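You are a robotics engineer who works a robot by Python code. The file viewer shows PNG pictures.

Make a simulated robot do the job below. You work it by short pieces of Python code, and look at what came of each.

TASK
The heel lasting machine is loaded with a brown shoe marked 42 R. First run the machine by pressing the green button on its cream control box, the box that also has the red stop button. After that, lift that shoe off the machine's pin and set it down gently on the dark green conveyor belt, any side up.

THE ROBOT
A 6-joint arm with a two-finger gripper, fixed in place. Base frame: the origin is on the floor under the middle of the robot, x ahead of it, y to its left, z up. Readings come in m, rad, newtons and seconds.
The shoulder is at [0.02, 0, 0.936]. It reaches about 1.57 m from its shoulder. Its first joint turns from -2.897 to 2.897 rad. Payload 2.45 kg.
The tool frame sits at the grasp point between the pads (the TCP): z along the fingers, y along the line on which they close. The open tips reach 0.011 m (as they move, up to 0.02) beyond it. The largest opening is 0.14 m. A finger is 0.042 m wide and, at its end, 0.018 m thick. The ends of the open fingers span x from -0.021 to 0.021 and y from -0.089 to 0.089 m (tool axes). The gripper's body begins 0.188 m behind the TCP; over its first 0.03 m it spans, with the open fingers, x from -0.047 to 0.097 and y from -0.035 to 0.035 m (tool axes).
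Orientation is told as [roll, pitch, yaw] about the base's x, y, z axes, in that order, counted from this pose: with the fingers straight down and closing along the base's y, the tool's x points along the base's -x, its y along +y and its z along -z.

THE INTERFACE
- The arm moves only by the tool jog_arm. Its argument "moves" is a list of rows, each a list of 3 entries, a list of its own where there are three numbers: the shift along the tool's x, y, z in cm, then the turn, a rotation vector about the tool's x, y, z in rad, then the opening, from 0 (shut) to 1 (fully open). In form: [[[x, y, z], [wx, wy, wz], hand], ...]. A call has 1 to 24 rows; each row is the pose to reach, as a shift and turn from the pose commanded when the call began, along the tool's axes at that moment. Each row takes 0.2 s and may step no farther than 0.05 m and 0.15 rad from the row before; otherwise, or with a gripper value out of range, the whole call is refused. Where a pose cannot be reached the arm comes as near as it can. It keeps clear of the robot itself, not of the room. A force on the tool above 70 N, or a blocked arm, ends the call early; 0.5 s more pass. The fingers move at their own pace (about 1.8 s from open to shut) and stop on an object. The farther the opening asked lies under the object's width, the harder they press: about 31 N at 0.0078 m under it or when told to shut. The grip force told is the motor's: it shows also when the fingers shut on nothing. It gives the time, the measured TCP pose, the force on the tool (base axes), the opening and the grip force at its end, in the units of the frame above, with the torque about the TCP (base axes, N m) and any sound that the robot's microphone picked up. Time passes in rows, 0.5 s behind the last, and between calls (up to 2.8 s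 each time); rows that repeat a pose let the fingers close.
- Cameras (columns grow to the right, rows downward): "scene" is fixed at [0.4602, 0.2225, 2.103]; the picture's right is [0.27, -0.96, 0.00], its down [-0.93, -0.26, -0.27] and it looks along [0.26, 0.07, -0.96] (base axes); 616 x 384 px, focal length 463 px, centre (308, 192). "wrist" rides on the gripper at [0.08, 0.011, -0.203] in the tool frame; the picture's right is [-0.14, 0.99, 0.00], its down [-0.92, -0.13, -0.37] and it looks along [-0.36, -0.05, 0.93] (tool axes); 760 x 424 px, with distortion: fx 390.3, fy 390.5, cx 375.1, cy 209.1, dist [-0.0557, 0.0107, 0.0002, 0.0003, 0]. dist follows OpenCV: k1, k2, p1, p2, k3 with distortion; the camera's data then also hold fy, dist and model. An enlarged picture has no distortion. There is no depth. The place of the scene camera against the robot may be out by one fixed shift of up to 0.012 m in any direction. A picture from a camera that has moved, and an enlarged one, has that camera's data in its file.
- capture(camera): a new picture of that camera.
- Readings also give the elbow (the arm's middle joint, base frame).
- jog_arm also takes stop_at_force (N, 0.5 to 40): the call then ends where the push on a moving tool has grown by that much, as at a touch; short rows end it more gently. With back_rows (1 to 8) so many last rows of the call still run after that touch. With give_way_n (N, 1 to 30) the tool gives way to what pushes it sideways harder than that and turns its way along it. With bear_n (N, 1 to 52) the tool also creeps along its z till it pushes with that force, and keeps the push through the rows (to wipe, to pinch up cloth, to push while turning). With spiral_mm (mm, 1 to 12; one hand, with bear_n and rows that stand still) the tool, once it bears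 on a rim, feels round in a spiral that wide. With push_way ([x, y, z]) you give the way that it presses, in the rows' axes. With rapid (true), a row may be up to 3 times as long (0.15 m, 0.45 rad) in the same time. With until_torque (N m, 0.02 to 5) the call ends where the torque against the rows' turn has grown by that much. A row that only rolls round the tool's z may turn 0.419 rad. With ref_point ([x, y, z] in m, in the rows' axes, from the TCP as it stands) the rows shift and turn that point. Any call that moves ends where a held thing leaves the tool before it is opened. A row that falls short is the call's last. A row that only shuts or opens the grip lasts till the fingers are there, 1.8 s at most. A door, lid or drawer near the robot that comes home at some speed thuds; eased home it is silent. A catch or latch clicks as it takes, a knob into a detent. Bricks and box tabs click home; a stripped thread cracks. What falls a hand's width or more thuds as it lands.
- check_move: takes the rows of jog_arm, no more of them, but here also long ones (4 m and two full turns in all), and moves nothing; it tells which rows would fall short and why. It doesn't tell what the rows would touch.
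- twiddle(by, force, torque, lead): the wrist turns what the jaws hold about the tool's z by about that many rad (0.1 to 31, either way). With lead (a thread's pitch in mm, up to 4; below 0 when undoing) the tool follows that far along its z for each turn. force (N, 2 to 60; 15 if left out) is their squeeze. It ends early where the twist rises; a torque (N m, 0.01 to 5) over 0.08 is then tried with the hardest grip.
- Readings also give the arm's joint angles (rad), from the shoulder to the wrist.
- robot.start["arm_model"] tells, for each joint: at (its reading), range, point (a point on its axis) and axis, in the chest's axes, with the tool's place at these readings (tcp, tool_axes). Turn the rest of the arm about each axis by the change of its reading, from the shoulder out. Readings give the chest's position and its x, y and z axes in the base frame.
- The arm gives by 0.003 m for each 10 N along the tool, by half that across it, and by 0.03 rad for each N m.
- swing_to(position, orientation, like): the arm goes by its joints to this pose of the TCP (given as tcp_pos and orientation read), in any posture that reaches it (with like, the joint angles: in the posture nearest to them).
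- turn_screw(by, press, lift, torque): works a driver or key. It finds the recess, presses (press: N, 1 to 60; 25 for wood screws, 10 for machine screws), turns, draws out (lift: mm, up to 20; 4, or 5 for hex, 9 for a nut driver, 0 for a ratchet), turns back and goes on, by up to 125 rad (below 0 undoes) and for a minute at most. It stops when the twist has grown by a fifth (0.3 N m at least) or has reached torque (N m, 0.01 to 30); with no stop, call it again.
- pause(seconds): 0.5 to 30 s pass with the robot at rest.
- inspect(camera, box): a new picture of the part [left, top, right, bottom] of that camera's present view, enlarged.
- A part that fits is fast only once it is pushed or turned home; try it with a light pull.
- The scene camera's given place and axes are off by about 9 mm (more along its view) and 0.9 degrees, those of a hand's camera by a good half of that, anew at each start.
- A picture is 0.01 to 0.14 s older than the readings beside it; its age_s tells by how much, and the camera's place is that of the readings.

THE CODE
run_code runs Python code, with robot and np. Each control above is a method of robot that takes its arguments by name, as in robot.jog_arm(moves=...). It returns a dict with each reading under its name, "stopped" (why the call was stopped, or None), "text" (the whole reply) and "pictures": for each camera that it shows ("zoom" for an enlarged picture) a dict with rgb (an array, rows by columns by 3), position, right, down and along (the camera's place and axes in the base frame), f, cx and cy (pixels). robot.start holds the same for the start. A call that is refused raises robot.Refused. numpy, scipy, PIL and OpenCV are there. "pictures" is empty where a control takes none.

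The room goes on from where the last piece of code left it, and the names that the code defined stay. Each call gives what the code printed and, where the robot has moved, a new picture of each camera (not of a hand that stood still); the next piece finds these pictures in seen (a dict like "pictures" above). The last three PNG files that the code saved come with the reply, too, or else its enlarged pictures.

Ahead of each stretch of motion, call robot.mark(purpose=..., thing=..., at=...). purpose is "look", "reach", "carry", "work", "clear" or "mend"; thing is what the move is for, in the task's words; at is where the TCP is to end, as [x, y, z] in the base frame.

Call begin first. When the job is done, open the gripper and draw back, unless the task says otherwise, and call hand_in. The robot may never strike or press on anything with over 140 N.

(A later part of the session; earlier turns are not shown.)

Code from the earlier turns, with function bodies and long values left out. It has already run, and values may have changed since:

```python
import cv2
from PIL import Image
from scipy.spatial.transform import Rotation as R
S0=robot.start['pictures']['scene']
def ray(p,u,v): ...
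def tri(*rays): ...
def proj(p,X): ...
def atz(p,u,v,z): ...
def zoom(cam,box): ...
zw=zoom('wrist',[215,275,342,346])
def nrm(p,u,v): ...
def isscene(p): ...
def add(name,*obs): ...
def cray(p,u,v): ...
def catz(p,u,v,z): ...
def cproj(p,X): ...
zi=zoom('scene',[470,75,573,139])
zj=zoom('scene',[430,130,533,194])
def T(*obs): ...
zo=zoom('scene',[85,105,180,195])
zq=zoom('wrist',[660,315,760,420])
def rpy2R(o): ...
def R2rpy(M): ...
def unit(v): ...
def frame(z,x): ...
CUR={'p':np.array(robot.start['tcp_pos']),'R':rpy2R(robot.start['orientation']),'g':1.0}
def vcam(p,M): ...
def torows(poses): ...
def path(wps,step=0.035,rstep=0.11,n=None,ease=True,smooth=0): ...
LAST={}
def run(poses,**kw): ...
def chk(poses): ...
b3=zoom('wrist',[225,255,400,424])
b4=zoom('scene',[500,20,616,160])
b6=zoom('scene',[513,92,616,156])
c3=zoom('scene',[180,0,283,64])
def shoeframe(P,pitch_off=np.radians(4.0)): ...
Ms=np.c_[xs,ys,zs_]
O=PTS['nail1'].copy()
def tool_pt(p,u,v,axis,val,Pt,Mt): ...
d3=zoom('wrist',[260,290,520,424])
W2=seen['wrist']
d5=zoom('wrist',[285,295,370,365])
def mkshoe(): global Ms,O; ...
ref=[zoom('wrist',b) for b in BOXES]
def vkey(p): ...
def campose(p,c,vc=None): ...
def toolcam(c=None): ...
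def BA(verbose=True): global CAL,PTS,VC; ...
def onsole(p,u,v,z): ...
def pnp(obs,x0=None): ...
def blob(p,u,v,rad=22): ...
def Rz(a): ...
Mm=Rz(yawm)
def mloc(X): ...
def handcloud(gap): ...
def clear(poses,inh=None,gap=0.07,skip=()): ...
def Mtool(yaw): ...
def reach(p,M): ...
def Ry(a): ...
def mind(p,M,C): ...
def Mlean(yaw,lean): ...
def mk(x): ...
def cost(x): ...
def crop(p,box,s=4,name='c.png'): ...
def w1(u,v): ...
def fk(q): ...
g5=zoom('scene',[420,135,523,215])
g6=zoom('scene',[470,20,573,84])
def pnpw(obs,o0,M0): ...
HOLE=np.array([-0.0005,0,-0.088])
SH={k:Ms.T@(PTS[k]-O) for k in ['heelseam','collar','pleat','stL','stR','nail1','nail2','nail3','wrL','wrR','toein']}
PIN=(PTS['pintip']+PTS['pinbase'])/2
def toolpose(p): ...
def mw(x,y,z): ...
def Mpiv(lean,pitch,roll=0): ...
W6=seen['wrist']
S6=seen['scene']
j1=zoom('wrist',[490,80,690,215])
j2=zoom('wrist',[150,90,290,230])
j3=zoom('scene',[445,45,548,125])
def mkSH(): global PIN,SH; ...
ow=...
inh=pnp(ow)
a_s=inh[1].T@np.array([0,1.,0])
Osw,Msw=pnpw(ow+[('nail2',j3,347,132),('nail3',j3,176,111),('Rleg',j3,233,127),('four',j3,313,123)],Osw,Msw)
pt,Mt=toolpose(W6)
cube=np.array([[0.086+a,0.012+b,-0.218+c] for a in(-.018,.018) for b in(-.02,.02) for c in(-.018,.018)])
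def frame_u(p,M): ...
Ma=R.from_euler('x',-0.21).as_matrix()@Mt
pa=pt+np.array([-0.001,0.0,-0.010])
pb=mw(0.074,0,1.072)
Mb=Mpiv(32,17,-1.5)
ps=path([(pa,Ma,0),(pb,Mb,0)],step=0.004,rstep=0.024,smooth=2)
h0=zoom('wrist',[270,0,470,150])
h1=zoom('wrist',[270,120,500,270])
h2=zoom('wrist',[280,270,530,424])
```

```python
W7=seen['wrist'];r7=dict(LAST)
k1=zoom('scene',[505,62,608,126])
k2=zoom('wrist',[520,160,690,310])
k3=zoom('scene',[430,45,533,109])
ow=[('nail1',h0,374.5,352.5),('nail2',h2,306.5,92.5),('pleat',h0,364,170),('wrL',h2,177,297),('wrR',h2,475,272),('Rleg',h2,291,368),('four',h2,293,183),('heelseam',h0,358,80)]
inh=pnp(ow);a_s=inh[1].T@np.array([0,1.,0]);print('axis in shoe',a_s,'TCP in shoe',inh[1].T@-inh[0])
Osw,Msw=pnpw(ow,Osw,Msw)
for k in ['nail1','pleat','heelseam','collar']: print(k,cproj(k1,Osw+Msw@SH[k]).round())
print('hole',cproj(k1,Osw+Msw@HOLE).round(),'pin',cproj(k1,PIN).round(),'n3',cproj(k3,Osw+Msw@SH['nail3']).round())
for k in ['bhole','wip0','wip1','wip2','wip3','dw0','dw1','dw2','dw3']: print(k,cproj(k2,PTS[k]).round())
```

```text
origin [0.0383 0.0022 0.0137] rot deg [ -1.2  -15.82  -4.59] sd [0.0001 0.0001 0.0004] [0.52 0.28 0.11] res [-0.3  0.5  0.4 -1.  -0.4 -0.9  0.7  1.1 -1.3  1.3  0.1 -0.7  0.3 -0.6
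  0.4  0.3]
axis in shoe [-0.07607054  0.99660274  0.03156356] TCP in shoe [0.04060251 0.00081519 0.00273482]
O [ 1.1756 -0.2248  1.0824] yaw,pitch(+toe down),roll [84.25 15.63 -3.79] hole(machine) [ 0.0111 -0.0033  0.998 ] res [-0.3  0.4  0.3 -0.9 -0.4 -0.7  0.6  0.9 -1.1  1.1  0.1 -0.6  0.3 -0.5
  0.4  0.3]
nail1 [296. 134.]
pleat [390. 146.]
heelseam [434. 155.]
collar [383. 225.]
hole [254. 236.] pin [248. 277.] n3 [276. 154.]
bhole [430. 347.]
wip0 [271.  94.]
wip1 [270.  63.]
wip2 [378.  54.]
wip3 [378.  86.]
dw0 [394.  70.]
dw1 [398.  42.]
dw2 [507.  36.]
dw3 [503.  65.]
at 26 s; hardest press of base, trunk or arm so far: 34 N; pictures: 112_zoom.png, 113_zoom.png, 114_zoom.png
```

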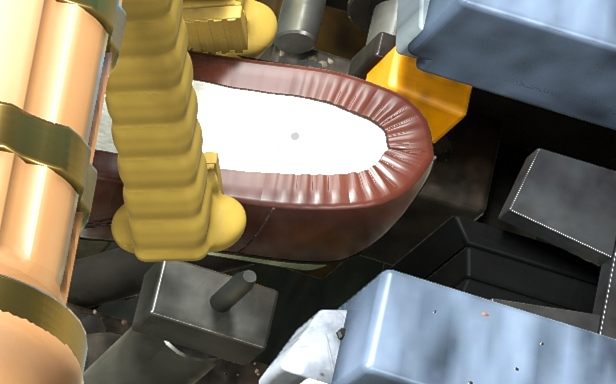

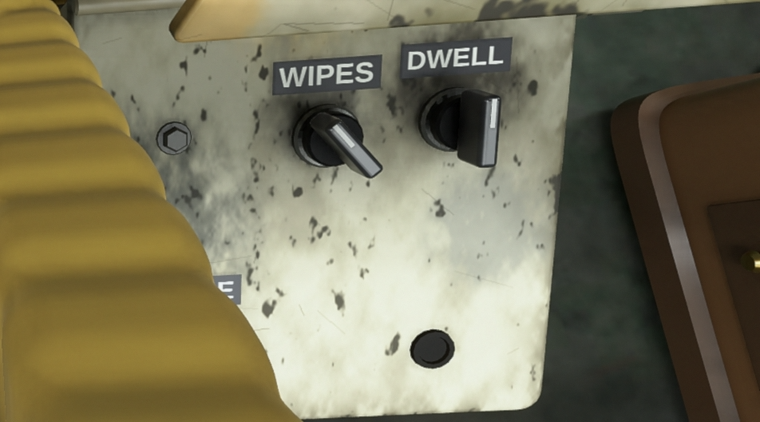

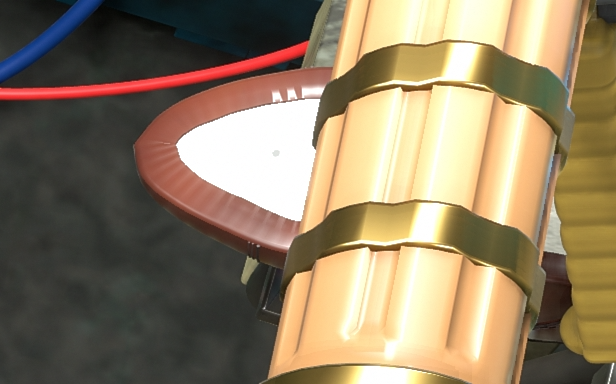

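```python
x9=unit(PTS['front39']-PTS['rear39']);y9=unit(np.cross([0,0,1],x9));z9=np.cross(x9,y9);M9=np.c_[x9,y9,z9];print('x9',x9,PTS['hole39'])
for k in ['rear39','front39','collar39','seam39']: print(k,(M9.T@(PTS[k]-PTS['hole39'])).round(4))
for z in (0.70,0.71,0.72,0.73): print(z,'39 toe',(M9.T@(catz(zq,566,398,z)-PTS['hole39'])).round(4))
h41=catz(zo,192,250,PTS['hole39'][2]);f41=catz(zo,249,183,PTS['hole39'][2]+0.004);r41=catz(zo,160,290,PTS['hole39'][2]-0.002);d41=unit((f41-r41)*[1,1,0]);print('41',h41,(f41-h41)@d41,(r41-h41)@d41)
for z in (0.70,0.71,0.72,0.73): print(z,'41 toe',(catz(zo,437,35,z)-h41)@d41,np.cross(d41,catz(zo,437,35,z)-h41)[2])
for z in (-0.002,-0.01): print('42 toe',onsole(d3,417,288,z),onsole(zi,385,39,z))
print('L',np.linalg.norm(PTS['L2']-PTS['L1']),np.linalg.norm(PTS['L3']-PTS['L2']))
def onplane(p,u,v,o_,M_,ax,val):
    o,d=cray(p,u,v);o=M_.T@(o-o_);d=M_.T@d;return o+d*(val-o[ax])/d[ax]
for uv in [(212,258),(260,265),(300,269),(320,268),(332,262)]: print(uv,onplane(k1,*uv,Osw,Msw,1,0.0135).round(4))
print('rear of top',T((zj,262,228),(zw,160,175)),[onplane(zw,u,v,O,Ms,2,-0.087).round(4) for u,v in [(140,180),(165,173),(185,178),(205,193)]],[onplane(zj,u,v,O,Ms,2,-0.087).round(4) for u,v in [(235,223),(250,229),(270,228),(284,220)]])
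print('hole diam',22/c3['f']*1.5,'pin diam',60/d5['f']*((PTS['pinbase']-W2['position'])@W2['along']),30/d5['f']*((PTS['pintip']-W2['position'])@W2['along']),(PTS['hole39']-S0['position'])@S0['along'])
```

```text
x9 [0.93972793 0.33445193 0.07108669] [1.3294103  0.72586219 0.78312732]
rear39 [-0.0374 -0.0006  0.0017]
front39 [ 0.0568 -0.0006  0.0017]
collar39 [-0.0446  0.0001 -0.0272]
seam39 [-0.0486  0.0018 -0.0869]
0.7 39 toe [ 0.2708  0.0168 -0.1026]
0.71 39 toe [ 0.2545  0.0112 -0.0914]
0.72 39 toe [ 0.2382  0.0056 -0.0803]
0.73 39 toe [ 0.2219 -0.     -0.0691]
41 [0.76068304 0.9309361  0.78312732] 0.06122843105483455 -0.03530030714680834
0.7 41 toe 0.24535812864532333 0.014097620134374919
0.71 41 toe 0.24333422566798502 0.0085371366883783
0.72 41 toe 0.24131032269064667 0.002976653242381791
0.73 41 toe 0.23928641971330822 -0.002583830203614773
42 toe [ 0.24827959  0.00063008 -0.002     ] [ 0.24892719 -0.00119361 -0.002     ]
42 toe [ 2.56838347e-01  2.20797512e-04 -1.00000000e-02] [ 0.25458708  0.00191613 -0.01      ]
L 0.0989318860185328 0.0903137918278124
(212, 258) [ 0.0137  0.0135 -0.0887]
(260, 265) [-0.0058  0.0135 -0.0876]
(300, 269) [-0.0216  0.0135 -0.085 ]
(320, 268) [-0.0288  0.0135 -0.0812]
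(332, 262) [-0.0322  0.0135 -0.0743]
rear of top (array([ 1.0206, -0.1387,  0.8217]), array([0.0014, 0.0014])) [array([-0.0324, -0.0072, -0.087 ]), array([-0.0351, -0.0014, -0.087 ]), array([-0.0339,  0.0041, -0.087 ]), array([-0.0296,  0.0105, -0.087 ])] [array([-0.0356,  0.0045, -0.087 ]), array([-0.0343, -0.0032, -0.087 ]), array([-0.0286, -0.0103, -0.087 ]), array([-0.0214, -0.0129, -0.087 ])]
hole diam 0.011916799075545284 pin diam 0.010019484588338155 0.004749681169620326 1.5346004989075381
at 26 s; hardest press of base, trunk or arm so far: 34 N; pictures: none, as the robot has not moved
```

```python
HOLE=np.array([0.0,0,-0.088]);RC=np.mean([PTS[f'rest{i}'] for i in (2,3,4,5)],0)
rs=Msw.T@(RC-Osw);print('rest in shoe',rs,mloc(RC))
pt,Mt=toolpose(W7);print(pt,CUR['p'],R2rpy(Mt),R2rpy(CUR['R']))
from scipy.optimize import brentq
def target(hx,hy,hz,lean,roll,yaw=85.5):
    def pose(p):
        Q=R.from_euler('ZYX',np.radians([yaw,p,roll])).as_matrix();return mw(hx,hy,hz)-Q@HOLE,Q
    def f(p):
        o,Q=pose(p);v=Q.T@(RC-o);return v[2]-(rs[2]+0.17*(v[0]-rs[0]))
    p=brentq(f,-10,40);o,Q=pose(p);y=Q@a_s
    z=-(Mm@np.array([np.sin(np.radians(lean)),0,np.cos(np.radians(lean))]));z=unit(z-y*(z@y));M=np.c_[np.cross(y,z),y,z]
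    tp=o+Q@(inh[1].T@-inh[0]);print('pitch',round(p,1),'tcp',tp.round(4),R2rpy(M).round(3),'reach',reach(tp,M).round(4),'u',frame_u(tp,M).round());return tp,M
target(0.0111,-0.0033,0.998,32,-3.8,84.25)
ph,Mh=target(0,0,0.977,28,-2.8)
pe,Me=target(0,0,0.945,28,-1.5)
ps=path([(ph,Mh,0)],n=7);clear(ps+[(pe,Me,0)]);chk(ps)
```

```text
rest in shoe [ 0.16491902  0.0028304  -0.03921479] [ 0.18360932 -0.00166177  1.00011778]
[ 1.17863139 -0.18507602  1.07404316] [ 1.18037227 -0.18646293  1.072     ] [-0.01478987  0.55206553  1.54531574] [-0.00976557  0.55772512  1.55466834]
pitch 15.7 tcp [ 1.1785 -0.1855  1.0742] [-0.015  0.558  1.545] reach 1.2283 u 582.0
pitch 8.9 tcp [ 1.1738 -0.206   1.0603] [-0.006  0.488  1.567] reach 1.2233 u 597.0
pitch -0.9 tcp [ 1.1747 -0.221   1.0363] [0.005 0.488 1.571] reach 1.22 u 597.0
[((np.float64(0.005), 7), ('hand', 'wip1')), ((np.float64(0.01), 7), ('hand', 'wip-1')), ((np.float64(0.014), 7), ('hand', 'blue1')), ((np.float64(0.021), 7), ('hand', 'blue-1')), ((np.float64(0.025), 7), ('hand', 'yel1')), ((np.float64(0.033), 7), ('hand', 'yel-1')), ((np.float64(0.049), 7), ('hand', 'rust1'))]
every row is in reach
at 26 s; hardest press of base, trunk or arm so far: 34 N; pictures: scene, wrist
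```

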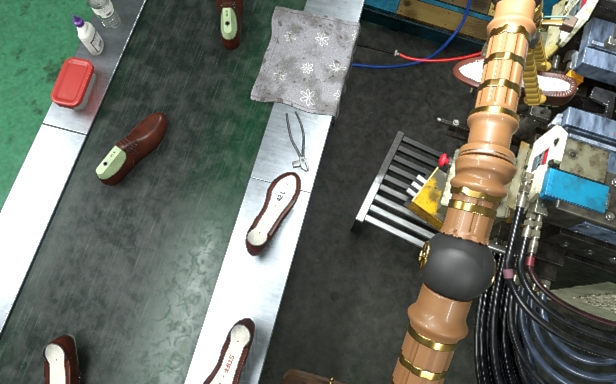

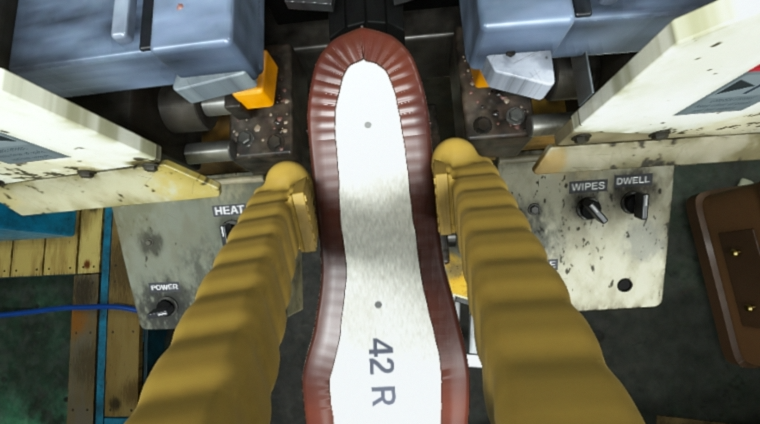

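```python
m1=zoom('wrist',[440,10,600,130]);m2=zoom('wrist',[150,30,310,130]);m3=zoom('scene',[535,100,590,140])
```

```text
at 26 s; hardest press of base, trunk or arm so far: 34 N; pictures: 117_zoom.png, 118_zoom.png, 119_zoom.png
```

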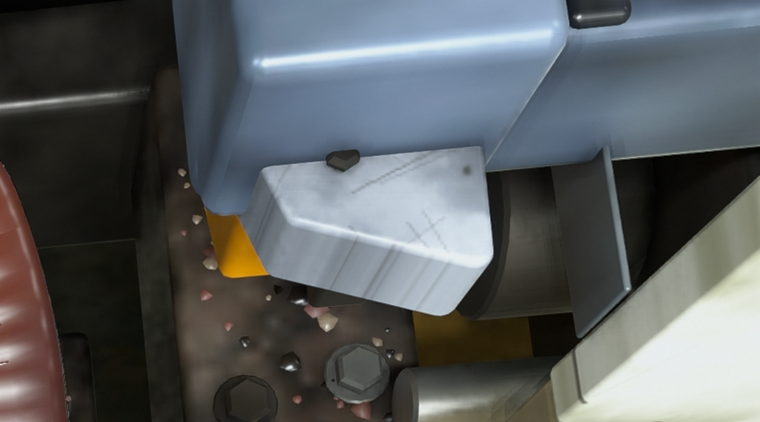

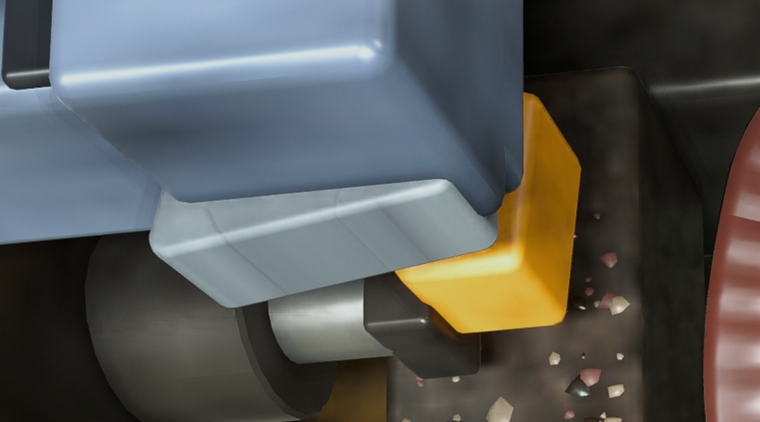

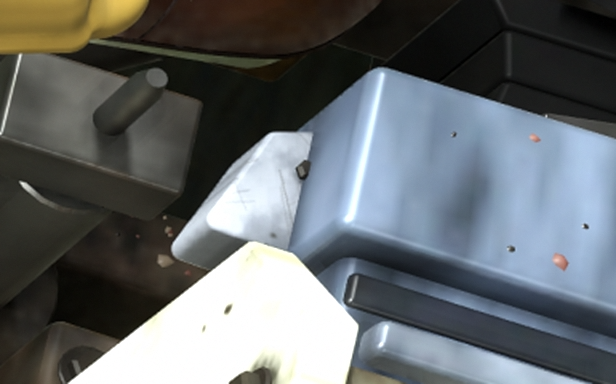

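```python
for nm,obs in [('blue corner',((m1,245,68),(m3,380,70))),('wip inner',((m1,290,222),(m3,272,133))),('wip outer',((m1,485,263),(m3,208,222))),('wip outer low',((m1,445,313),(m3,175,252))),('far wip inner',((m2,445,182),(b4,497,133))),('far wip outer',((m2,152,245),(b4,500,90))),('far blue',((m2,388,60),(b4,507,123)))]:
    X,e=T(*obs);print(nm,X,mloc(X).round(4),e)
CUR.update(p=pt,R=Mt)
ps=path([(ph,Mh,0)],n=7)
robot.mark(purpose='mend',thing='brown shoe 42 R: onto the pin',at=pe.tolist())
r=run(ps,stop_at_force=8)
h0=zoom('wrist',[270,0,470,150]);h2=zoom('wrist',[280,270,530,424]);k1=zoom('scene',[505,62,608,126])
```

```text
blue corner [ 1.1099 -0.2595  1.1016] [-0.0041  0.0648  1.1016] [0.0002 0.0002]
wip inner [ 1.1005 -0.2461  1.0775] [0.0085 0.0752 1.0775] [0. 0.]
wip outer [ 1.0714 -0.2332  1.0775] [0.0192 0.1052 1.0775] [0.0001 0.0001]
wip outer low [ 1.0717 -0.2337  1.0592] [0.0187 0.1048 1.0592] [0.0003 0.0003]
far wip inner [ 1.246  -0.2747  1.0683] [-0.0091 -0.0721  1.0683] [0.0038 0.0038]
far wip outer [ 1.2881 -0.2691  1.0752] [-3.0000e-04 -1.1360e-01  1.0752e+00] [0.0038 0.0038]
far blue [ 1.2362 -0.2686  1.1026] [-0.0037 -0.0618  1.1026] [0.0069 0.0069]
t: 27.6
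tcp_pos: [1.1763, -0.2068, 1.0583]
orientation: [-0.003, 0.486, 1.569]
force: [2.5, -2.0, -4.4]
ft_torque: [0.19, 0.0, -0.33]
finger_gap: 0.0674
grasp_force: 26.5
joint angles: [0.049, 0.976, 0.0, 0.588, -0.485, 1.552, -1.618]
elbow: [0.6246, -0.0294, 1.2875]
joints allow a turn about the tool's z of: [4.538, -1.396]
chest position: [0.0006, 0.0002, 0.9364]
chest axes: [[1.0, -0.0004, -0.0002], [0.0004, 1.0, 0.0], [0.0002, 0.0, 1.0]]
hardest press of base, trunk or arm so far: 34 N
stops so far: 2, the hardest at 91 N
at 28 s; hardest press of base, trunk or arm so far: 34 N; pictures: scene, wrist, 121_zoom.png, 122_zoom.png, 123_zoom.png
```

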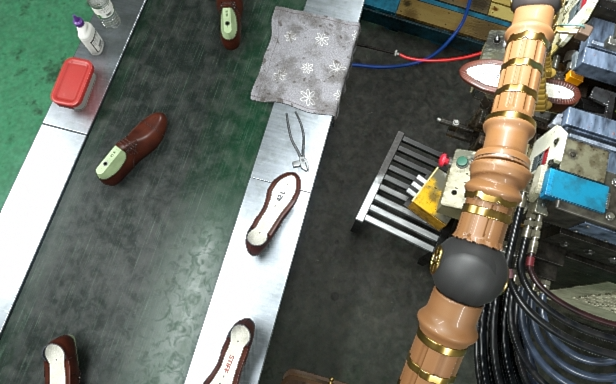

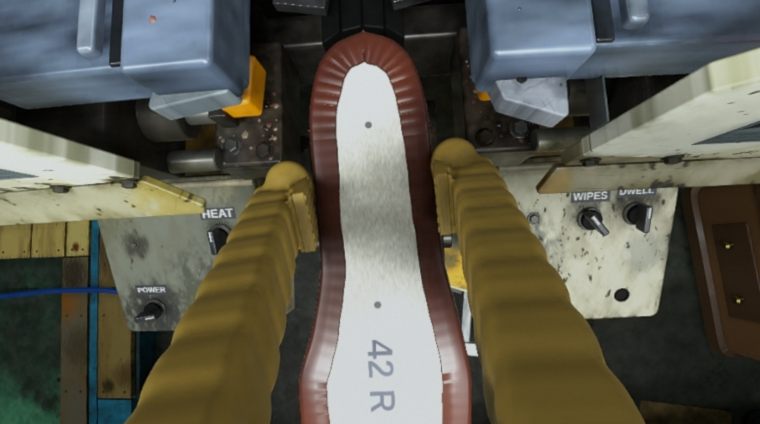

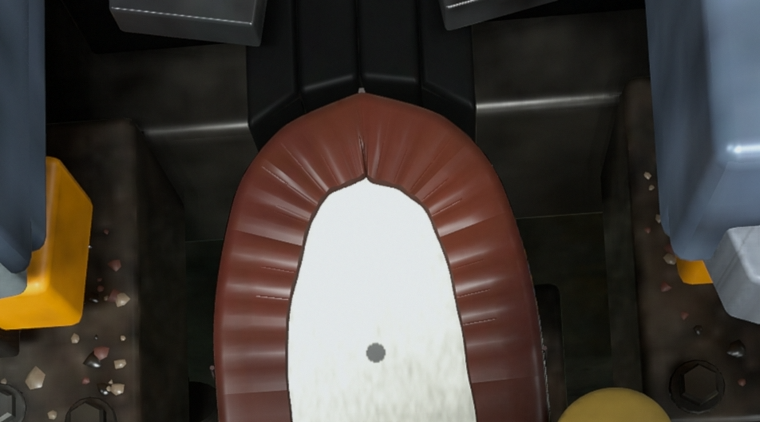

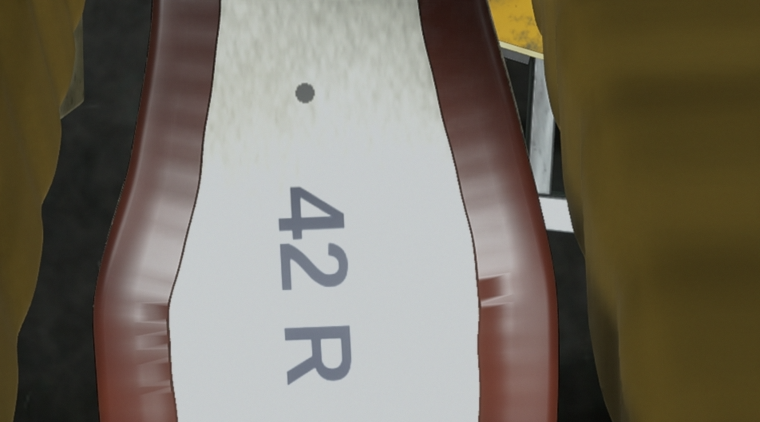

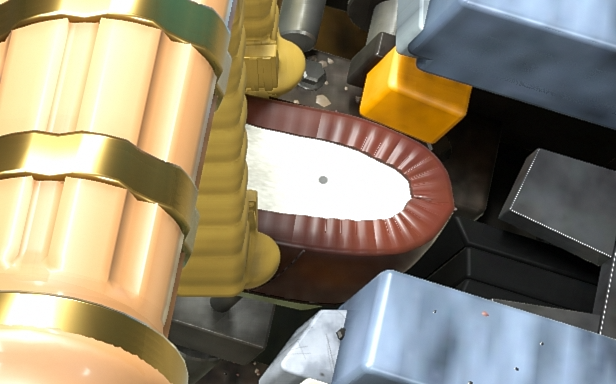

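```python
W8=seen['wrist']
ow=[('nail1',h0,375.5,352.5),('nail2',h2,304.5,92.5),('pleat',h0,366,178),('wrL',h2,168,304),('wrR',h2,479,281),('Rleg',h2,287,385),('four',h2,290,186),('heelseam',h0,362,94)]
inh=pnp(ow);a_s=inh[1].T@np.array([0,1.,0]);print('axis in shoe',a_s,'TCP in shoe',inh[1].T@-inh[0])
Osw,Msw=pnpw(ow,Osw,Msw)
k3=zoom('scene',[430,45,533,109]);k2=zoom('wrist',[520,160,690,310])
for k in ['nail1','pleat','heelseam']: print(k,cproj(k1,Osw+Msw@SH[k]).round())
print('n3',cproj(k3,Osw+Msw@SH['nail3']).round(),[ (k,cproj(k2,PTS[k]).round()) for k in ['bhole','boxbolt','wip0','wip3','dw0','dw3']])
rs=Msw.T@(RC-Osw);print('rest in shoe',rs);print(toolpose(W8)[0],R2rpy(toolpose(W8)[1]))
```

```text
origin [0.0374 0.0022 0.0189] rot deg [ -1.07 -20.66  -4.74] sd [0.0001 0.0001 0.0004] [0.58 0.27 0.14] res [-0.3  0.2  0.3 -2.5  0.  -1.2  2.4  2.8 -2.8  3.  -0.  -1.7  0.4 -1.2
 -0.1  0.6]
axis in shoe [-0.07745425  0.99645047  0.03297419] TCP in shoe [0.04173543 0.00090908 0.00442534]
O [ 1.1717 -0.2487  1.059 ] yaw,pitch(+toe down),roll [85.57  7.02 -2.62] hole(machine) [5.000e-04 0.000e+00 9.717e-01] res [-0.3  0.1  0.3 -2.1  0.  -1.   2.   2.4 -2.3  2.5 -0.  -1.4  0.4 -1.
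 -0.1  0.5]
nail1 [323. 184.]
pleat [412. 201.]
heelseam [453. 213.]
n3 [320. 174.] [('bhole', array([422., 378.])), ('boxbolt', array([172., 165.])), ('wip0', array([275., 122.])), ('wip3', array([387., 116.])), ('dw0', array([404., 100.])), ('dw3', array([517.,  98.]))]
rest in shoe [ 0.17828334 -0.00359452 -0.03757207]
[ 1.17378248 -0.20682588  1.05823755] [-0.00339488  0.48522025  1.57043311]
at 28 s; hardest press of base, trunk or arm so far: 34 N; pictures: 125_zoom.png, 126_zoom.png
```

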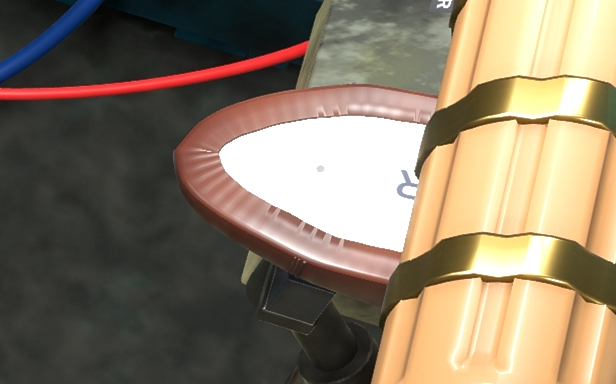

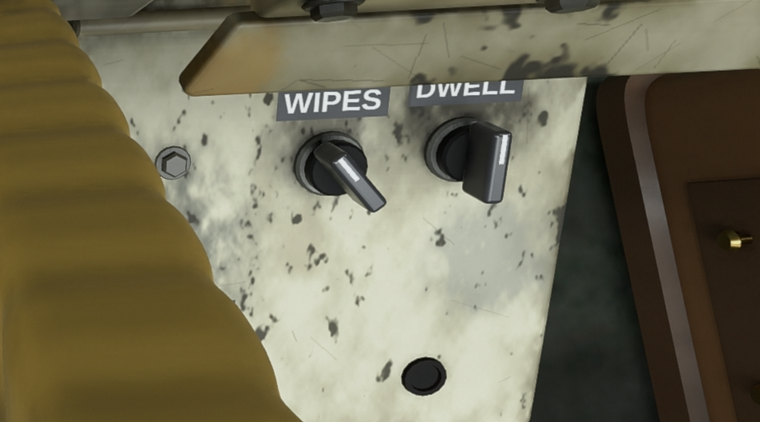

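```python
pt,Mt=toolpose(W8);CUR.update(p=pt,R=Mt)
q1=target(0.0003,0.0003,0.960,26.5,-1.8,85.3);q2=target(0.0003,0.0003,0.944,24.5,-0.8,85.2)
ps=path([(q1[0],q1[1],0),(q2[0],q2[1],0)],n=14,ease=False)
r=run(ps,stop_at_force=9)
h0=zoom('wrist',[270,0,470,150]);h2=zoom('wrist',[280,270,530,424]);k1=zoom('scene',[505,62,608,126])
```

```text
pitch 3.4 tcp [ 1.1746 -0.2127  1.0497] [0.007 0.461 1.569] reach 1.2262 u 600.0
pitch -1.4 tcp [ 1.1757 -0.2205  1.0374] [0.019 0.426 1.573] reach 1.229 u 605.0
t: 30.3
tcp_pos: [1.1765, -0.2179, 1.0467]
orientation: [0.01, 0.448, 1.561]
force: [1.6, -1.2, -7.3]
ft_torque: [-0.24, -0.4, 0.29]
finger_gap: 0.0674
grasp_force: 26.3
joint angles: [0.066, 1.0, 0.0, 0.545, -0.447, 1.58, -1.632]
elbow: [0.6334, -0.042, 1.2732]
joints allow a turn about the tool's z of: [4.538, -1.222]
chest position: [0.0006, 0.0002, 0.9364]
chest axes: [[1.0, -0.0004, -0.0002], [0.0004, 1.0, 0.0001], [0.0002, -0.0001, 1.0]]
hardest press of base, trunk or arm so far: 34 N
stops so far: 2, the hardest at 91 N
stopped in row 11: the force on the tool changed by as much as was asked; the commanded pose now lies on the row's line, as far along as the tool got
at 30 s; hardest press of base, trunk or arm so far: 34 N; pictures: scene, wrist, 128_zoom.png, 129_zoom.png, 130_zoom.png
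```

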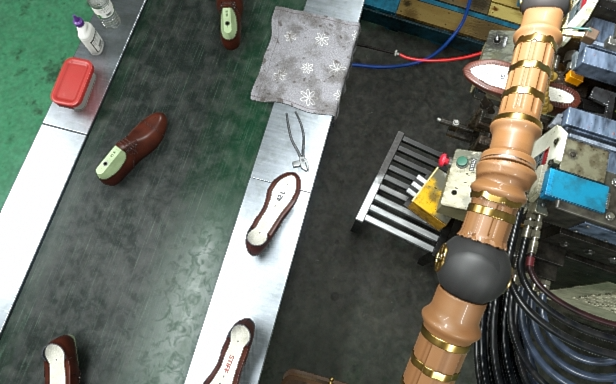

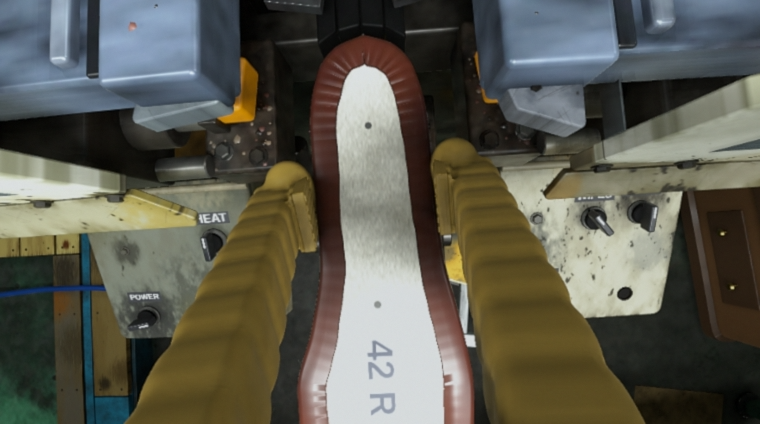

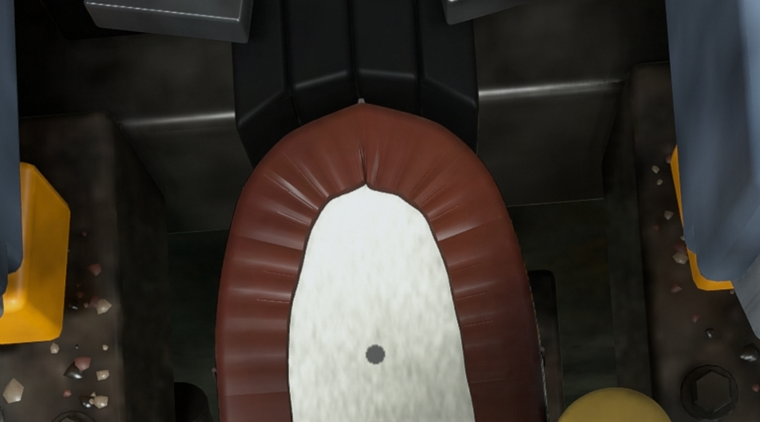

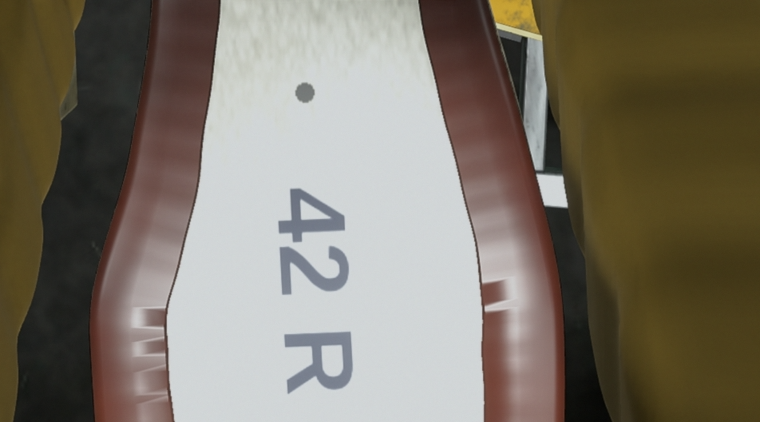

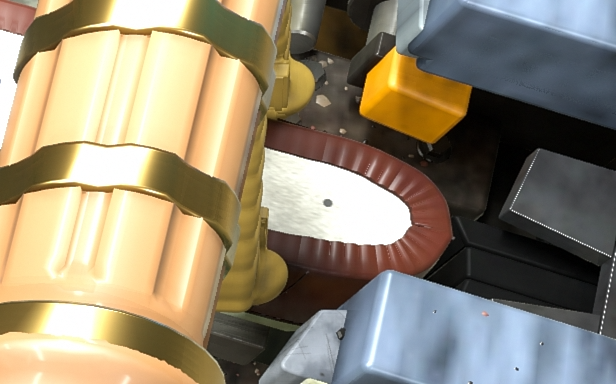

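```python
W9=seen['wrist']
ow=[('nail1',h0,375,354.5),('nail2',h2,304.5,92),('pleat',h0,366,184),('wrL',h2,167,308),('wrR',h2,482,283),('Rleg',h2,288,394),('four',h2,290,188),('heelseam',h0,362,104)]
inh=pnp(ow);a_s=inh[1].T@np.array([0,1.,0]);print('axis in shoe',a_s,'TCP in shoe',inh[1].T@-inh[0])
Osw,Msw=pnpw(ow,Osw,Msw)
k3=zoom('scene',[430,45,533,109])
for k in ['nail1','pleat','heelseam']: print(k,cproj(k1,Osw+Msw@SH[k]).round())
print('n3',cproj(k3,Osw+Msw@SH['nail3']).round())
rs=Msw.T@(RC-Osw);print('rest in shoe',rs,'pin tip in shoe',Msw.T@(PIN-Osw));print(toolpose(W9)[0],R2rpy(toolpose(W9)[1]))
k4=zoom('scene',[525,95,577,127])
```

```text
origin [0.0366 0.0019 0.0216] rot deg [ -1.84 -23.07  -4.72] sd [0.0001 0.0001 0.0003] [0.62 0.26 0.16] res [-0.2 -0.   0.7 -2.7 -0.1 -0.8  2.   4.1 -2.8  4.1 -0.3 -3.   0.9 -2.2
 -0.3  0.5]
axis in shoe [-0.07371031  0.99614161  0.0476307 ] TCP in shoe [0.0421835  0.00091683 0.00549286]
O [ 1.1725 -0.2579  1.0425] yaw,pitch(+toe down),roll [84.87  2.53 -2.36] hole(machine) [-0.0018 -0.001   0.9546] res [-0.1 -0.   0.6 -2.3 -0.1 -0.7  1.7  3.4 -2.3  3.4 -0.3 -2.5  0.8 -1.8
 -0.2  0.4]
nail1 [324. 206.]
pleat [409. 227.]
heelseam [448. 241.]
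n3 [340. 174.]
rest in shoe [ 1.83210405e-01 -1.41460706e-04 -3.43490935e-02] pin tip in shoe [ 0.00099243  0.00033199 -0.0700122 ]
[ 1.17511674 -0.21562207  1.04606862] [0.01081165 0.44819844 1.55936716]
at 30 s; hardest press of base, trunk or arm so far: 34 N; pictures: 132_zoom.png, 133_zoom.png
```

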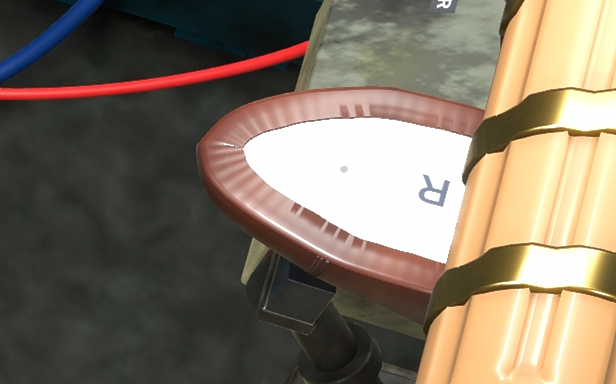

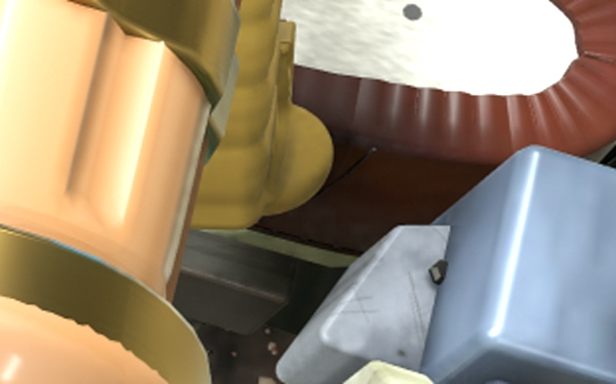

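```python
pt,Mt=toolpose(W9);CUR.update(p=pt,R=Mt)
Mn=R.from_euler('x',np.radians(2.0)).as_matrix()@Mt
pn=pt+np.array([0.0015,-0.004,-0.011]);print(frame_u(pn,Mn),reach(pn,Mn))
r=run(path([(pn,Mn,0)],n=9,ease=False),stop_at_force=11)
h0=zoom('wrist',[270,0,470,150]);h2=zoom('wrist',[280,270,530,424]);k1=zoom('scene',[505,62,608,126])
```

```text
605.8562270134632 1.229307779168105
t: 31.2
tcp_pos: [1.1771, -0.2177, 1.0459]
orientation: [0.013, 0.442, 1.572]
force: [0.7, -2.2, -5.1]
ft_torque: [0.07, 0.04, -0.07]
finger_gap: 0.0674
grasp_force: 25.9
joint angles: [0.068, 1.0, 0.0, 0.546, -0.443, 1.574, -1.646]
elbow: [0.6315, -0.0408, 1.2723]
joints allow a turn about the tool's z of: [4.538, -1.222]
chest position: [0.0006, 0.0002, 0.9364]
chest axes: [[1.0, -0.0004, -0.0002], [0.0004, 1.0, 0.0], [0.0002, 0.0, 1.0]]
hardest press of base, trunk or arm so far: 34 N
stops so far: 2, the hardest at 91 N
stopped in row 2: the force on the tool changed by as much as was asked; the commanded pose now lies on the row's line, as far along as the tool got
at 31 s; hardest press of base, trunk or arm so far: 34 N; pictures: scene, wrist, 135_zoom.png, 136_zoom.png, 137_zoom.png
```

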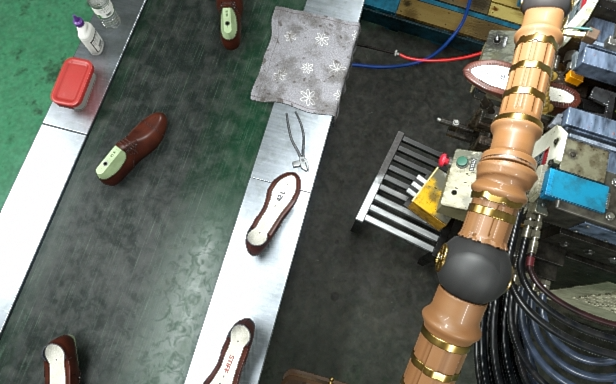

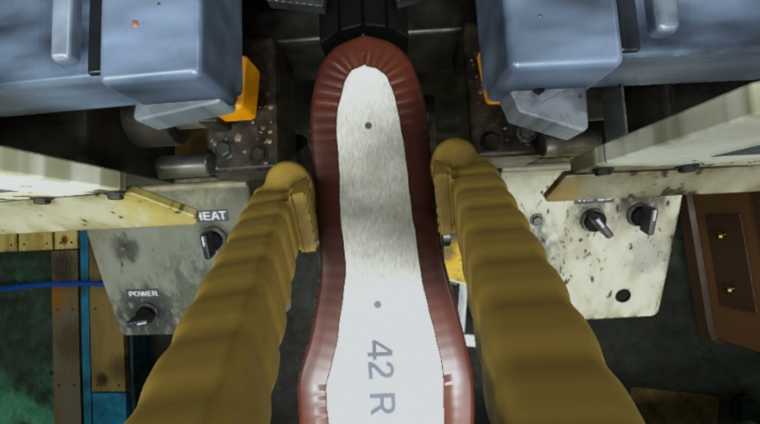

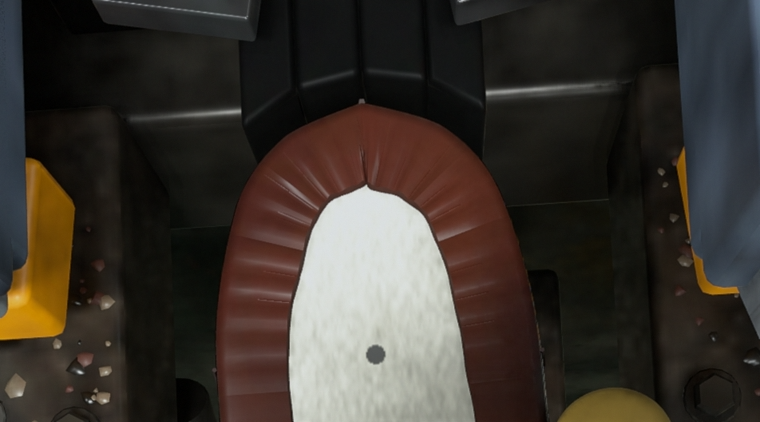

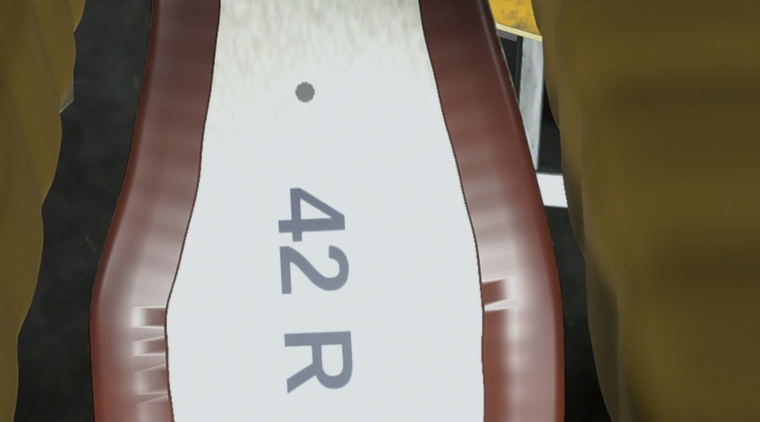

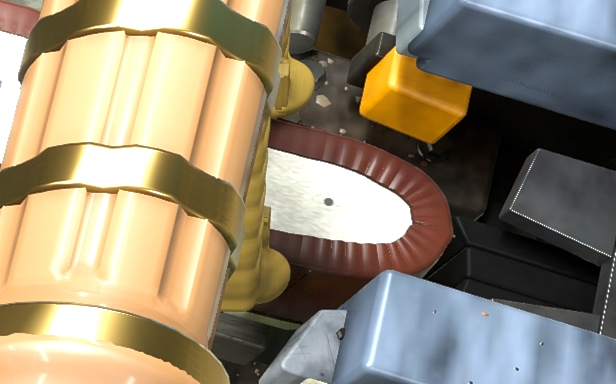

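```python
W10=seen['wrist'];k4=zoom('scene',[530,105,564,126])
Om=np.array([PIN[0],PIN[1],0])
im=k4['rgb'].astype(float);im=(255*(im/255)**0.5).astype(np.uint8).copy()
for z,col in [(0.945,(255,0,0)),(0.955,(0,255,255))]:
    for x in np.linspace(-0.02,0.03,11):
        u,v=cproj(k4,mw(x,0.0135,z));cv2.circle(im,(int(round(u)),int(round(v))),1,col,-1)
Image.fromarray(im).resize((1232,768),Image.BICUBIC).save('gap.png')
im=b6['rgb'].astype(float);im=(255*(im/255)**0.5).astype(np.uint8).copy()
for z,col in [(0.945,(255,0,0))]:
    for x in np.linspace(-0.02,0.03,11):
        for y in (0.0135,-0.0135):
            u,v=cproj(b6,mw(x,y,z));cv2.circle(im,(int(round(u)),int(round(v))),1,col,-1)
Image.fromarray(im).crop((50,50,300,220)).resize((1000,680),Image.BICUBIC).save('gap0.png')
for k in ['blockA','blockB','pinbase']: print(k,mloc(PTS[k]).round(4))
print(toolpose(W10)[0],R2rpy(toolpose(W10)[1]))
```

```text
blockA [-0.0262  0.0133  0.9432]
blockB [0.0281 0.0141 0.9441]
pinbase [3.000e-04 3.000e-04 9.472e-01]
[ 1.17680164 -0.21769091  1.04738313] [0.01344834 0.44401702 1.57352516]
at 31 s; hardest press of base, trunk or arm so far: 34 N; pictures: gap.png, gap0.png
```

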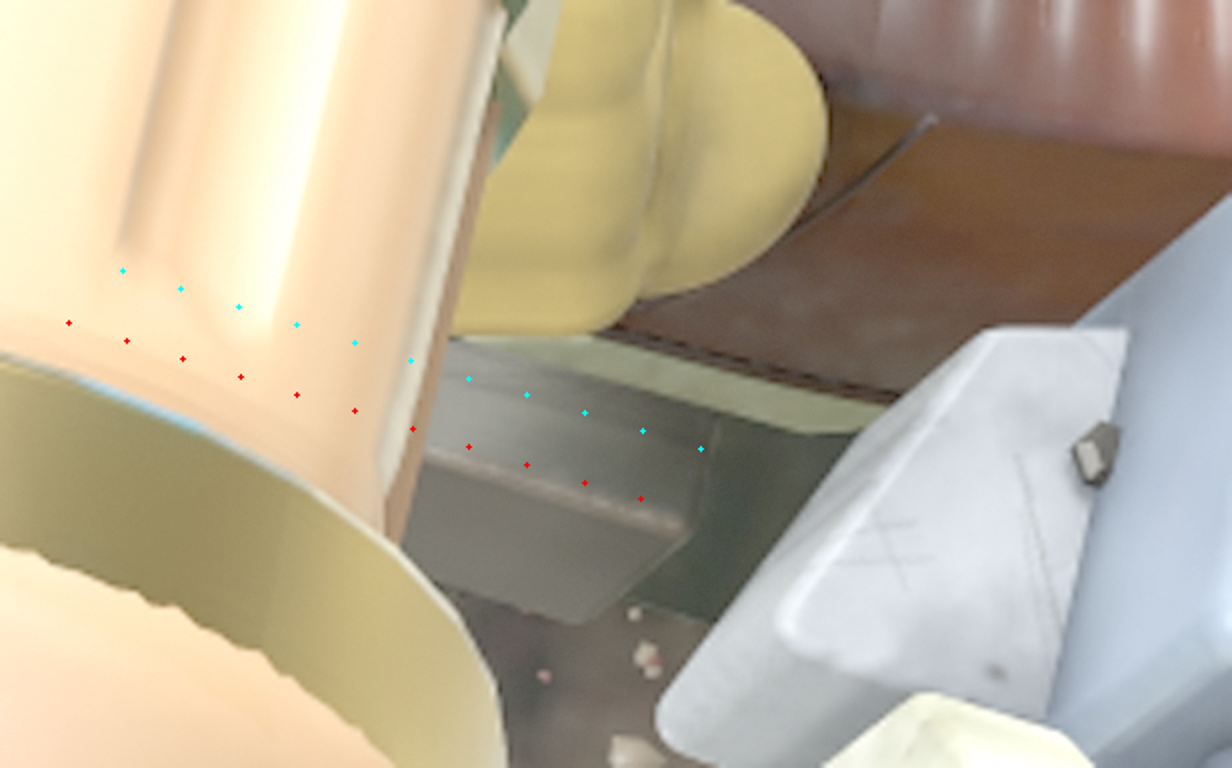

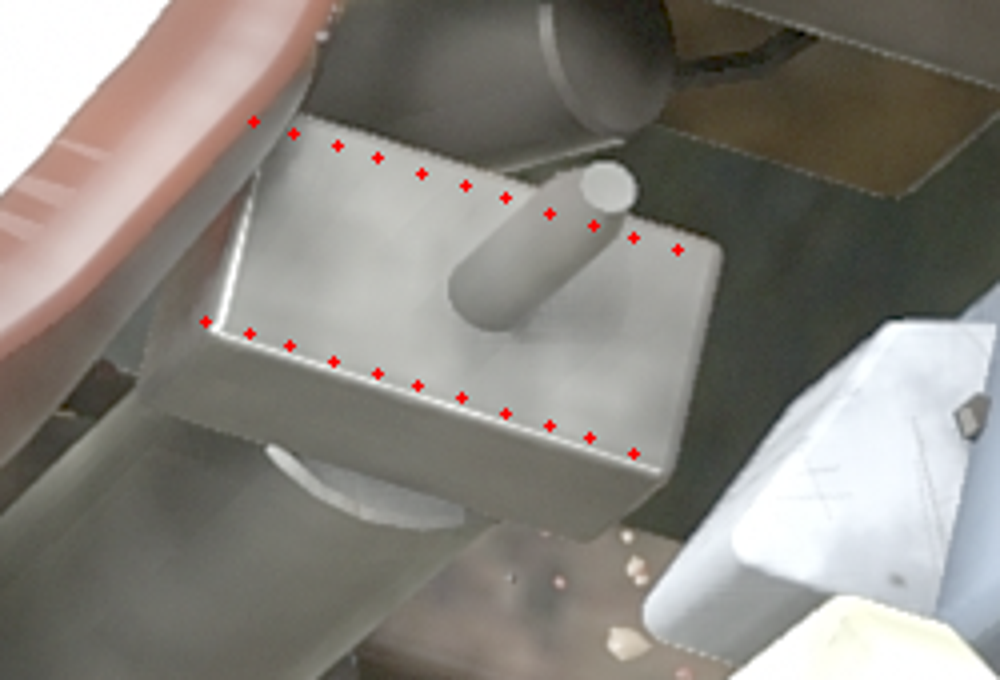

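```python
def bright(p,name,g=0.45,box=None,s=1):
    im=Image.fromarray((255*(p['rgb']/255.)**g).astype(np.uint8))
    if box: im=im.crop(box)
    im.resize((int(im.width*s),int(im.height*s)),Image.BICUBIC).save(name)
n1=zoom('wrist',[270,0,460,106]);n2=zoom('scene',[555,80,616,118])
bright(n1,'n1.png');bright(n2,'n2.png');bright(b3,'n3.png')
```

```text
at 31 s; hardest press of base, trunk or arm so far: 34 N; pictures: n1.png, n2.png, n3.png
```

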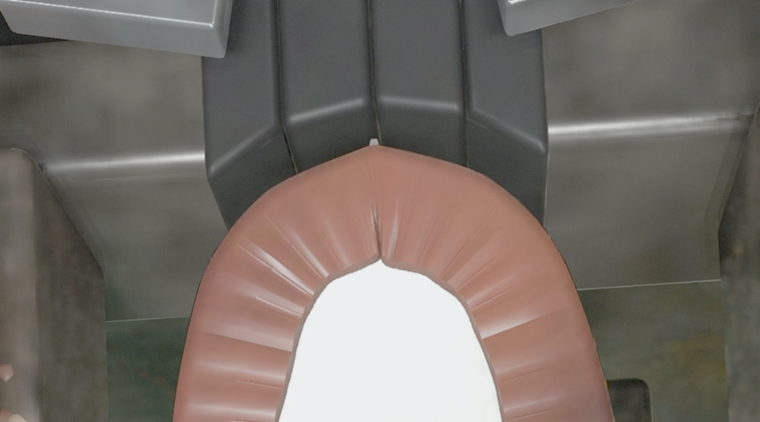

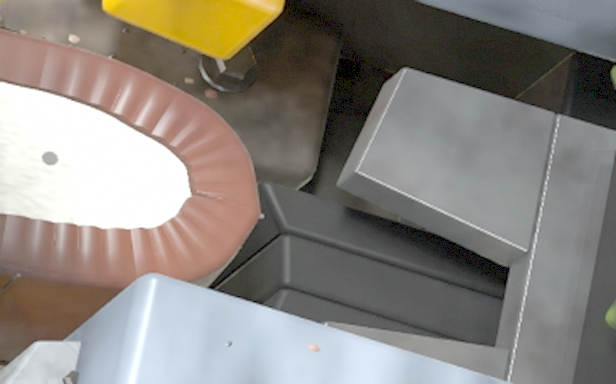

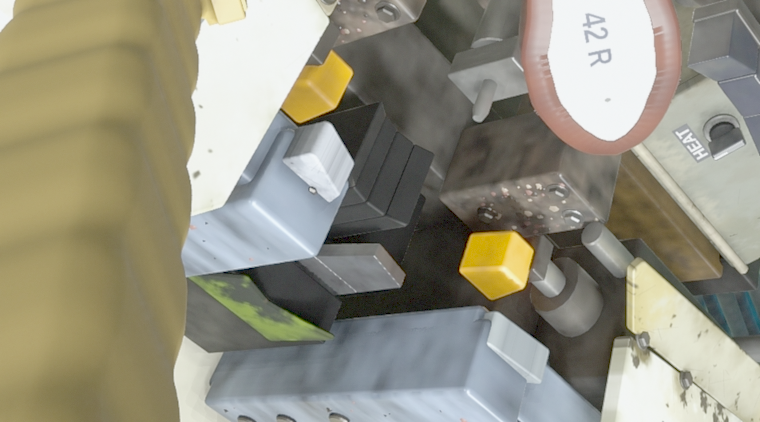

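```python
for nm,obs in [('band far tip',((n1,210,172),(n2,268,187))),('band j1',((n1,283,125),(n2,285,232))),('band mid',((n1,373,102),(n2,283,288))),('wiper far',((n1,214,27),(n2,358,172)))]:
    X,e=T(*obs);print(nm,X,mloc(X).round(4),e)
print('heel',mloc(Osw+Msw@SH['heelseam']).round(4))
```

```text
band far tip [ 1.199  -0.3274  1.0163] [-0.0651 -0.0291  1.0163] [0.0001 0.0001]
band j1 [ 1.1855 -0.3319  1.0189] [-0.0706 -0.016   1.0189] [0.0004 0.0004]
band mid [ 1.1701 -0.3337  1.0178] [-7.3600e-02 -8.0000e-04  1.0178e+00] [0.0006 0.0006]
wiper far [ 1.1924 -0.3367  1.0411] [-0.0749 -0.0233  1.0411] [0.0002 0.0002]
heel [-0.0497  0.0035  1.0455]
at 31 s; hardest press of base, trunk or arm so far: 34 N; pictures: none, as the robot has not moved
```

```python
pt,Mt=toolpose(W10);pt=(pt+np.array(LAST['tcp_pos']))/2;CUR.update(p=pt,R=Mt)
piv=mw(0,0,0.962)
Qs=R.from_rotvec(Mm@np.radians([1.3,-3.2,0])).as_matrix();Qt=R.from_rotvec(Mm@np.radians([1.3,-1.5,0])).as_matrix()
pa=piv+Qs@(pt-piv);Ma=Qt@Mt;pn=pa+np.array([0,0,-0.0145]);print(pa-pt,frame_u(pa,Ma),reach(pa,Ma),frame_u(pn,Ma))
ps=path([(pa,Ma,0)],n=4,ease=False)+[(pa+(pn-pa)*f,Ma,0) for f in np.linspace(0.1,1,10)]
r=run(ps,stop_at_force=20)
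h0=zoom('wrist',[270,0,470,150]);h2=zoom('wrist',[280,270,530,424]);k4=zoom('scene',[505,62,608,126])
```

```text
[ 0.00158181 -0.00492397  0.00224824] 611.3558840715252 1.2401734901428003 606.8882664594815
t: 34.5
tcp_pos: [1.1795, -0.223, 1.0373]
orientation: [0.038, 0.413, 1.583]
force: [0.2, -6.4, -3.5]
ft_torque: [0.08, -0.15, -0.09]
finger_gap: 0.0674
grasp_force: 26.0
joint angles: [0.08, 1.033, 0.0, 0.483, -0.414, 1.62, -1.679]
elbow: [0.6448, -0.0521, 1.2533]
joints allow a turn about the tool's z of: [4.538, -1.222]
chest position: [0.0005, 0.0001, 0.9364]
chest axes: [[1.0, -0.0004, -0.0001], [0.0004, 1.0, 0.0001], [0.0001, -0.0001, 1.0]]
hardest press of base, trunk or arm so far: 34 N
stops so far: 2, the hardest at 91 N
at 35 s; hardest press of base, trunk or arm so far: 34 N; pictures: scene, wrist, 143_zoom.png, 144_zoom.png, 145_zoom.png
```

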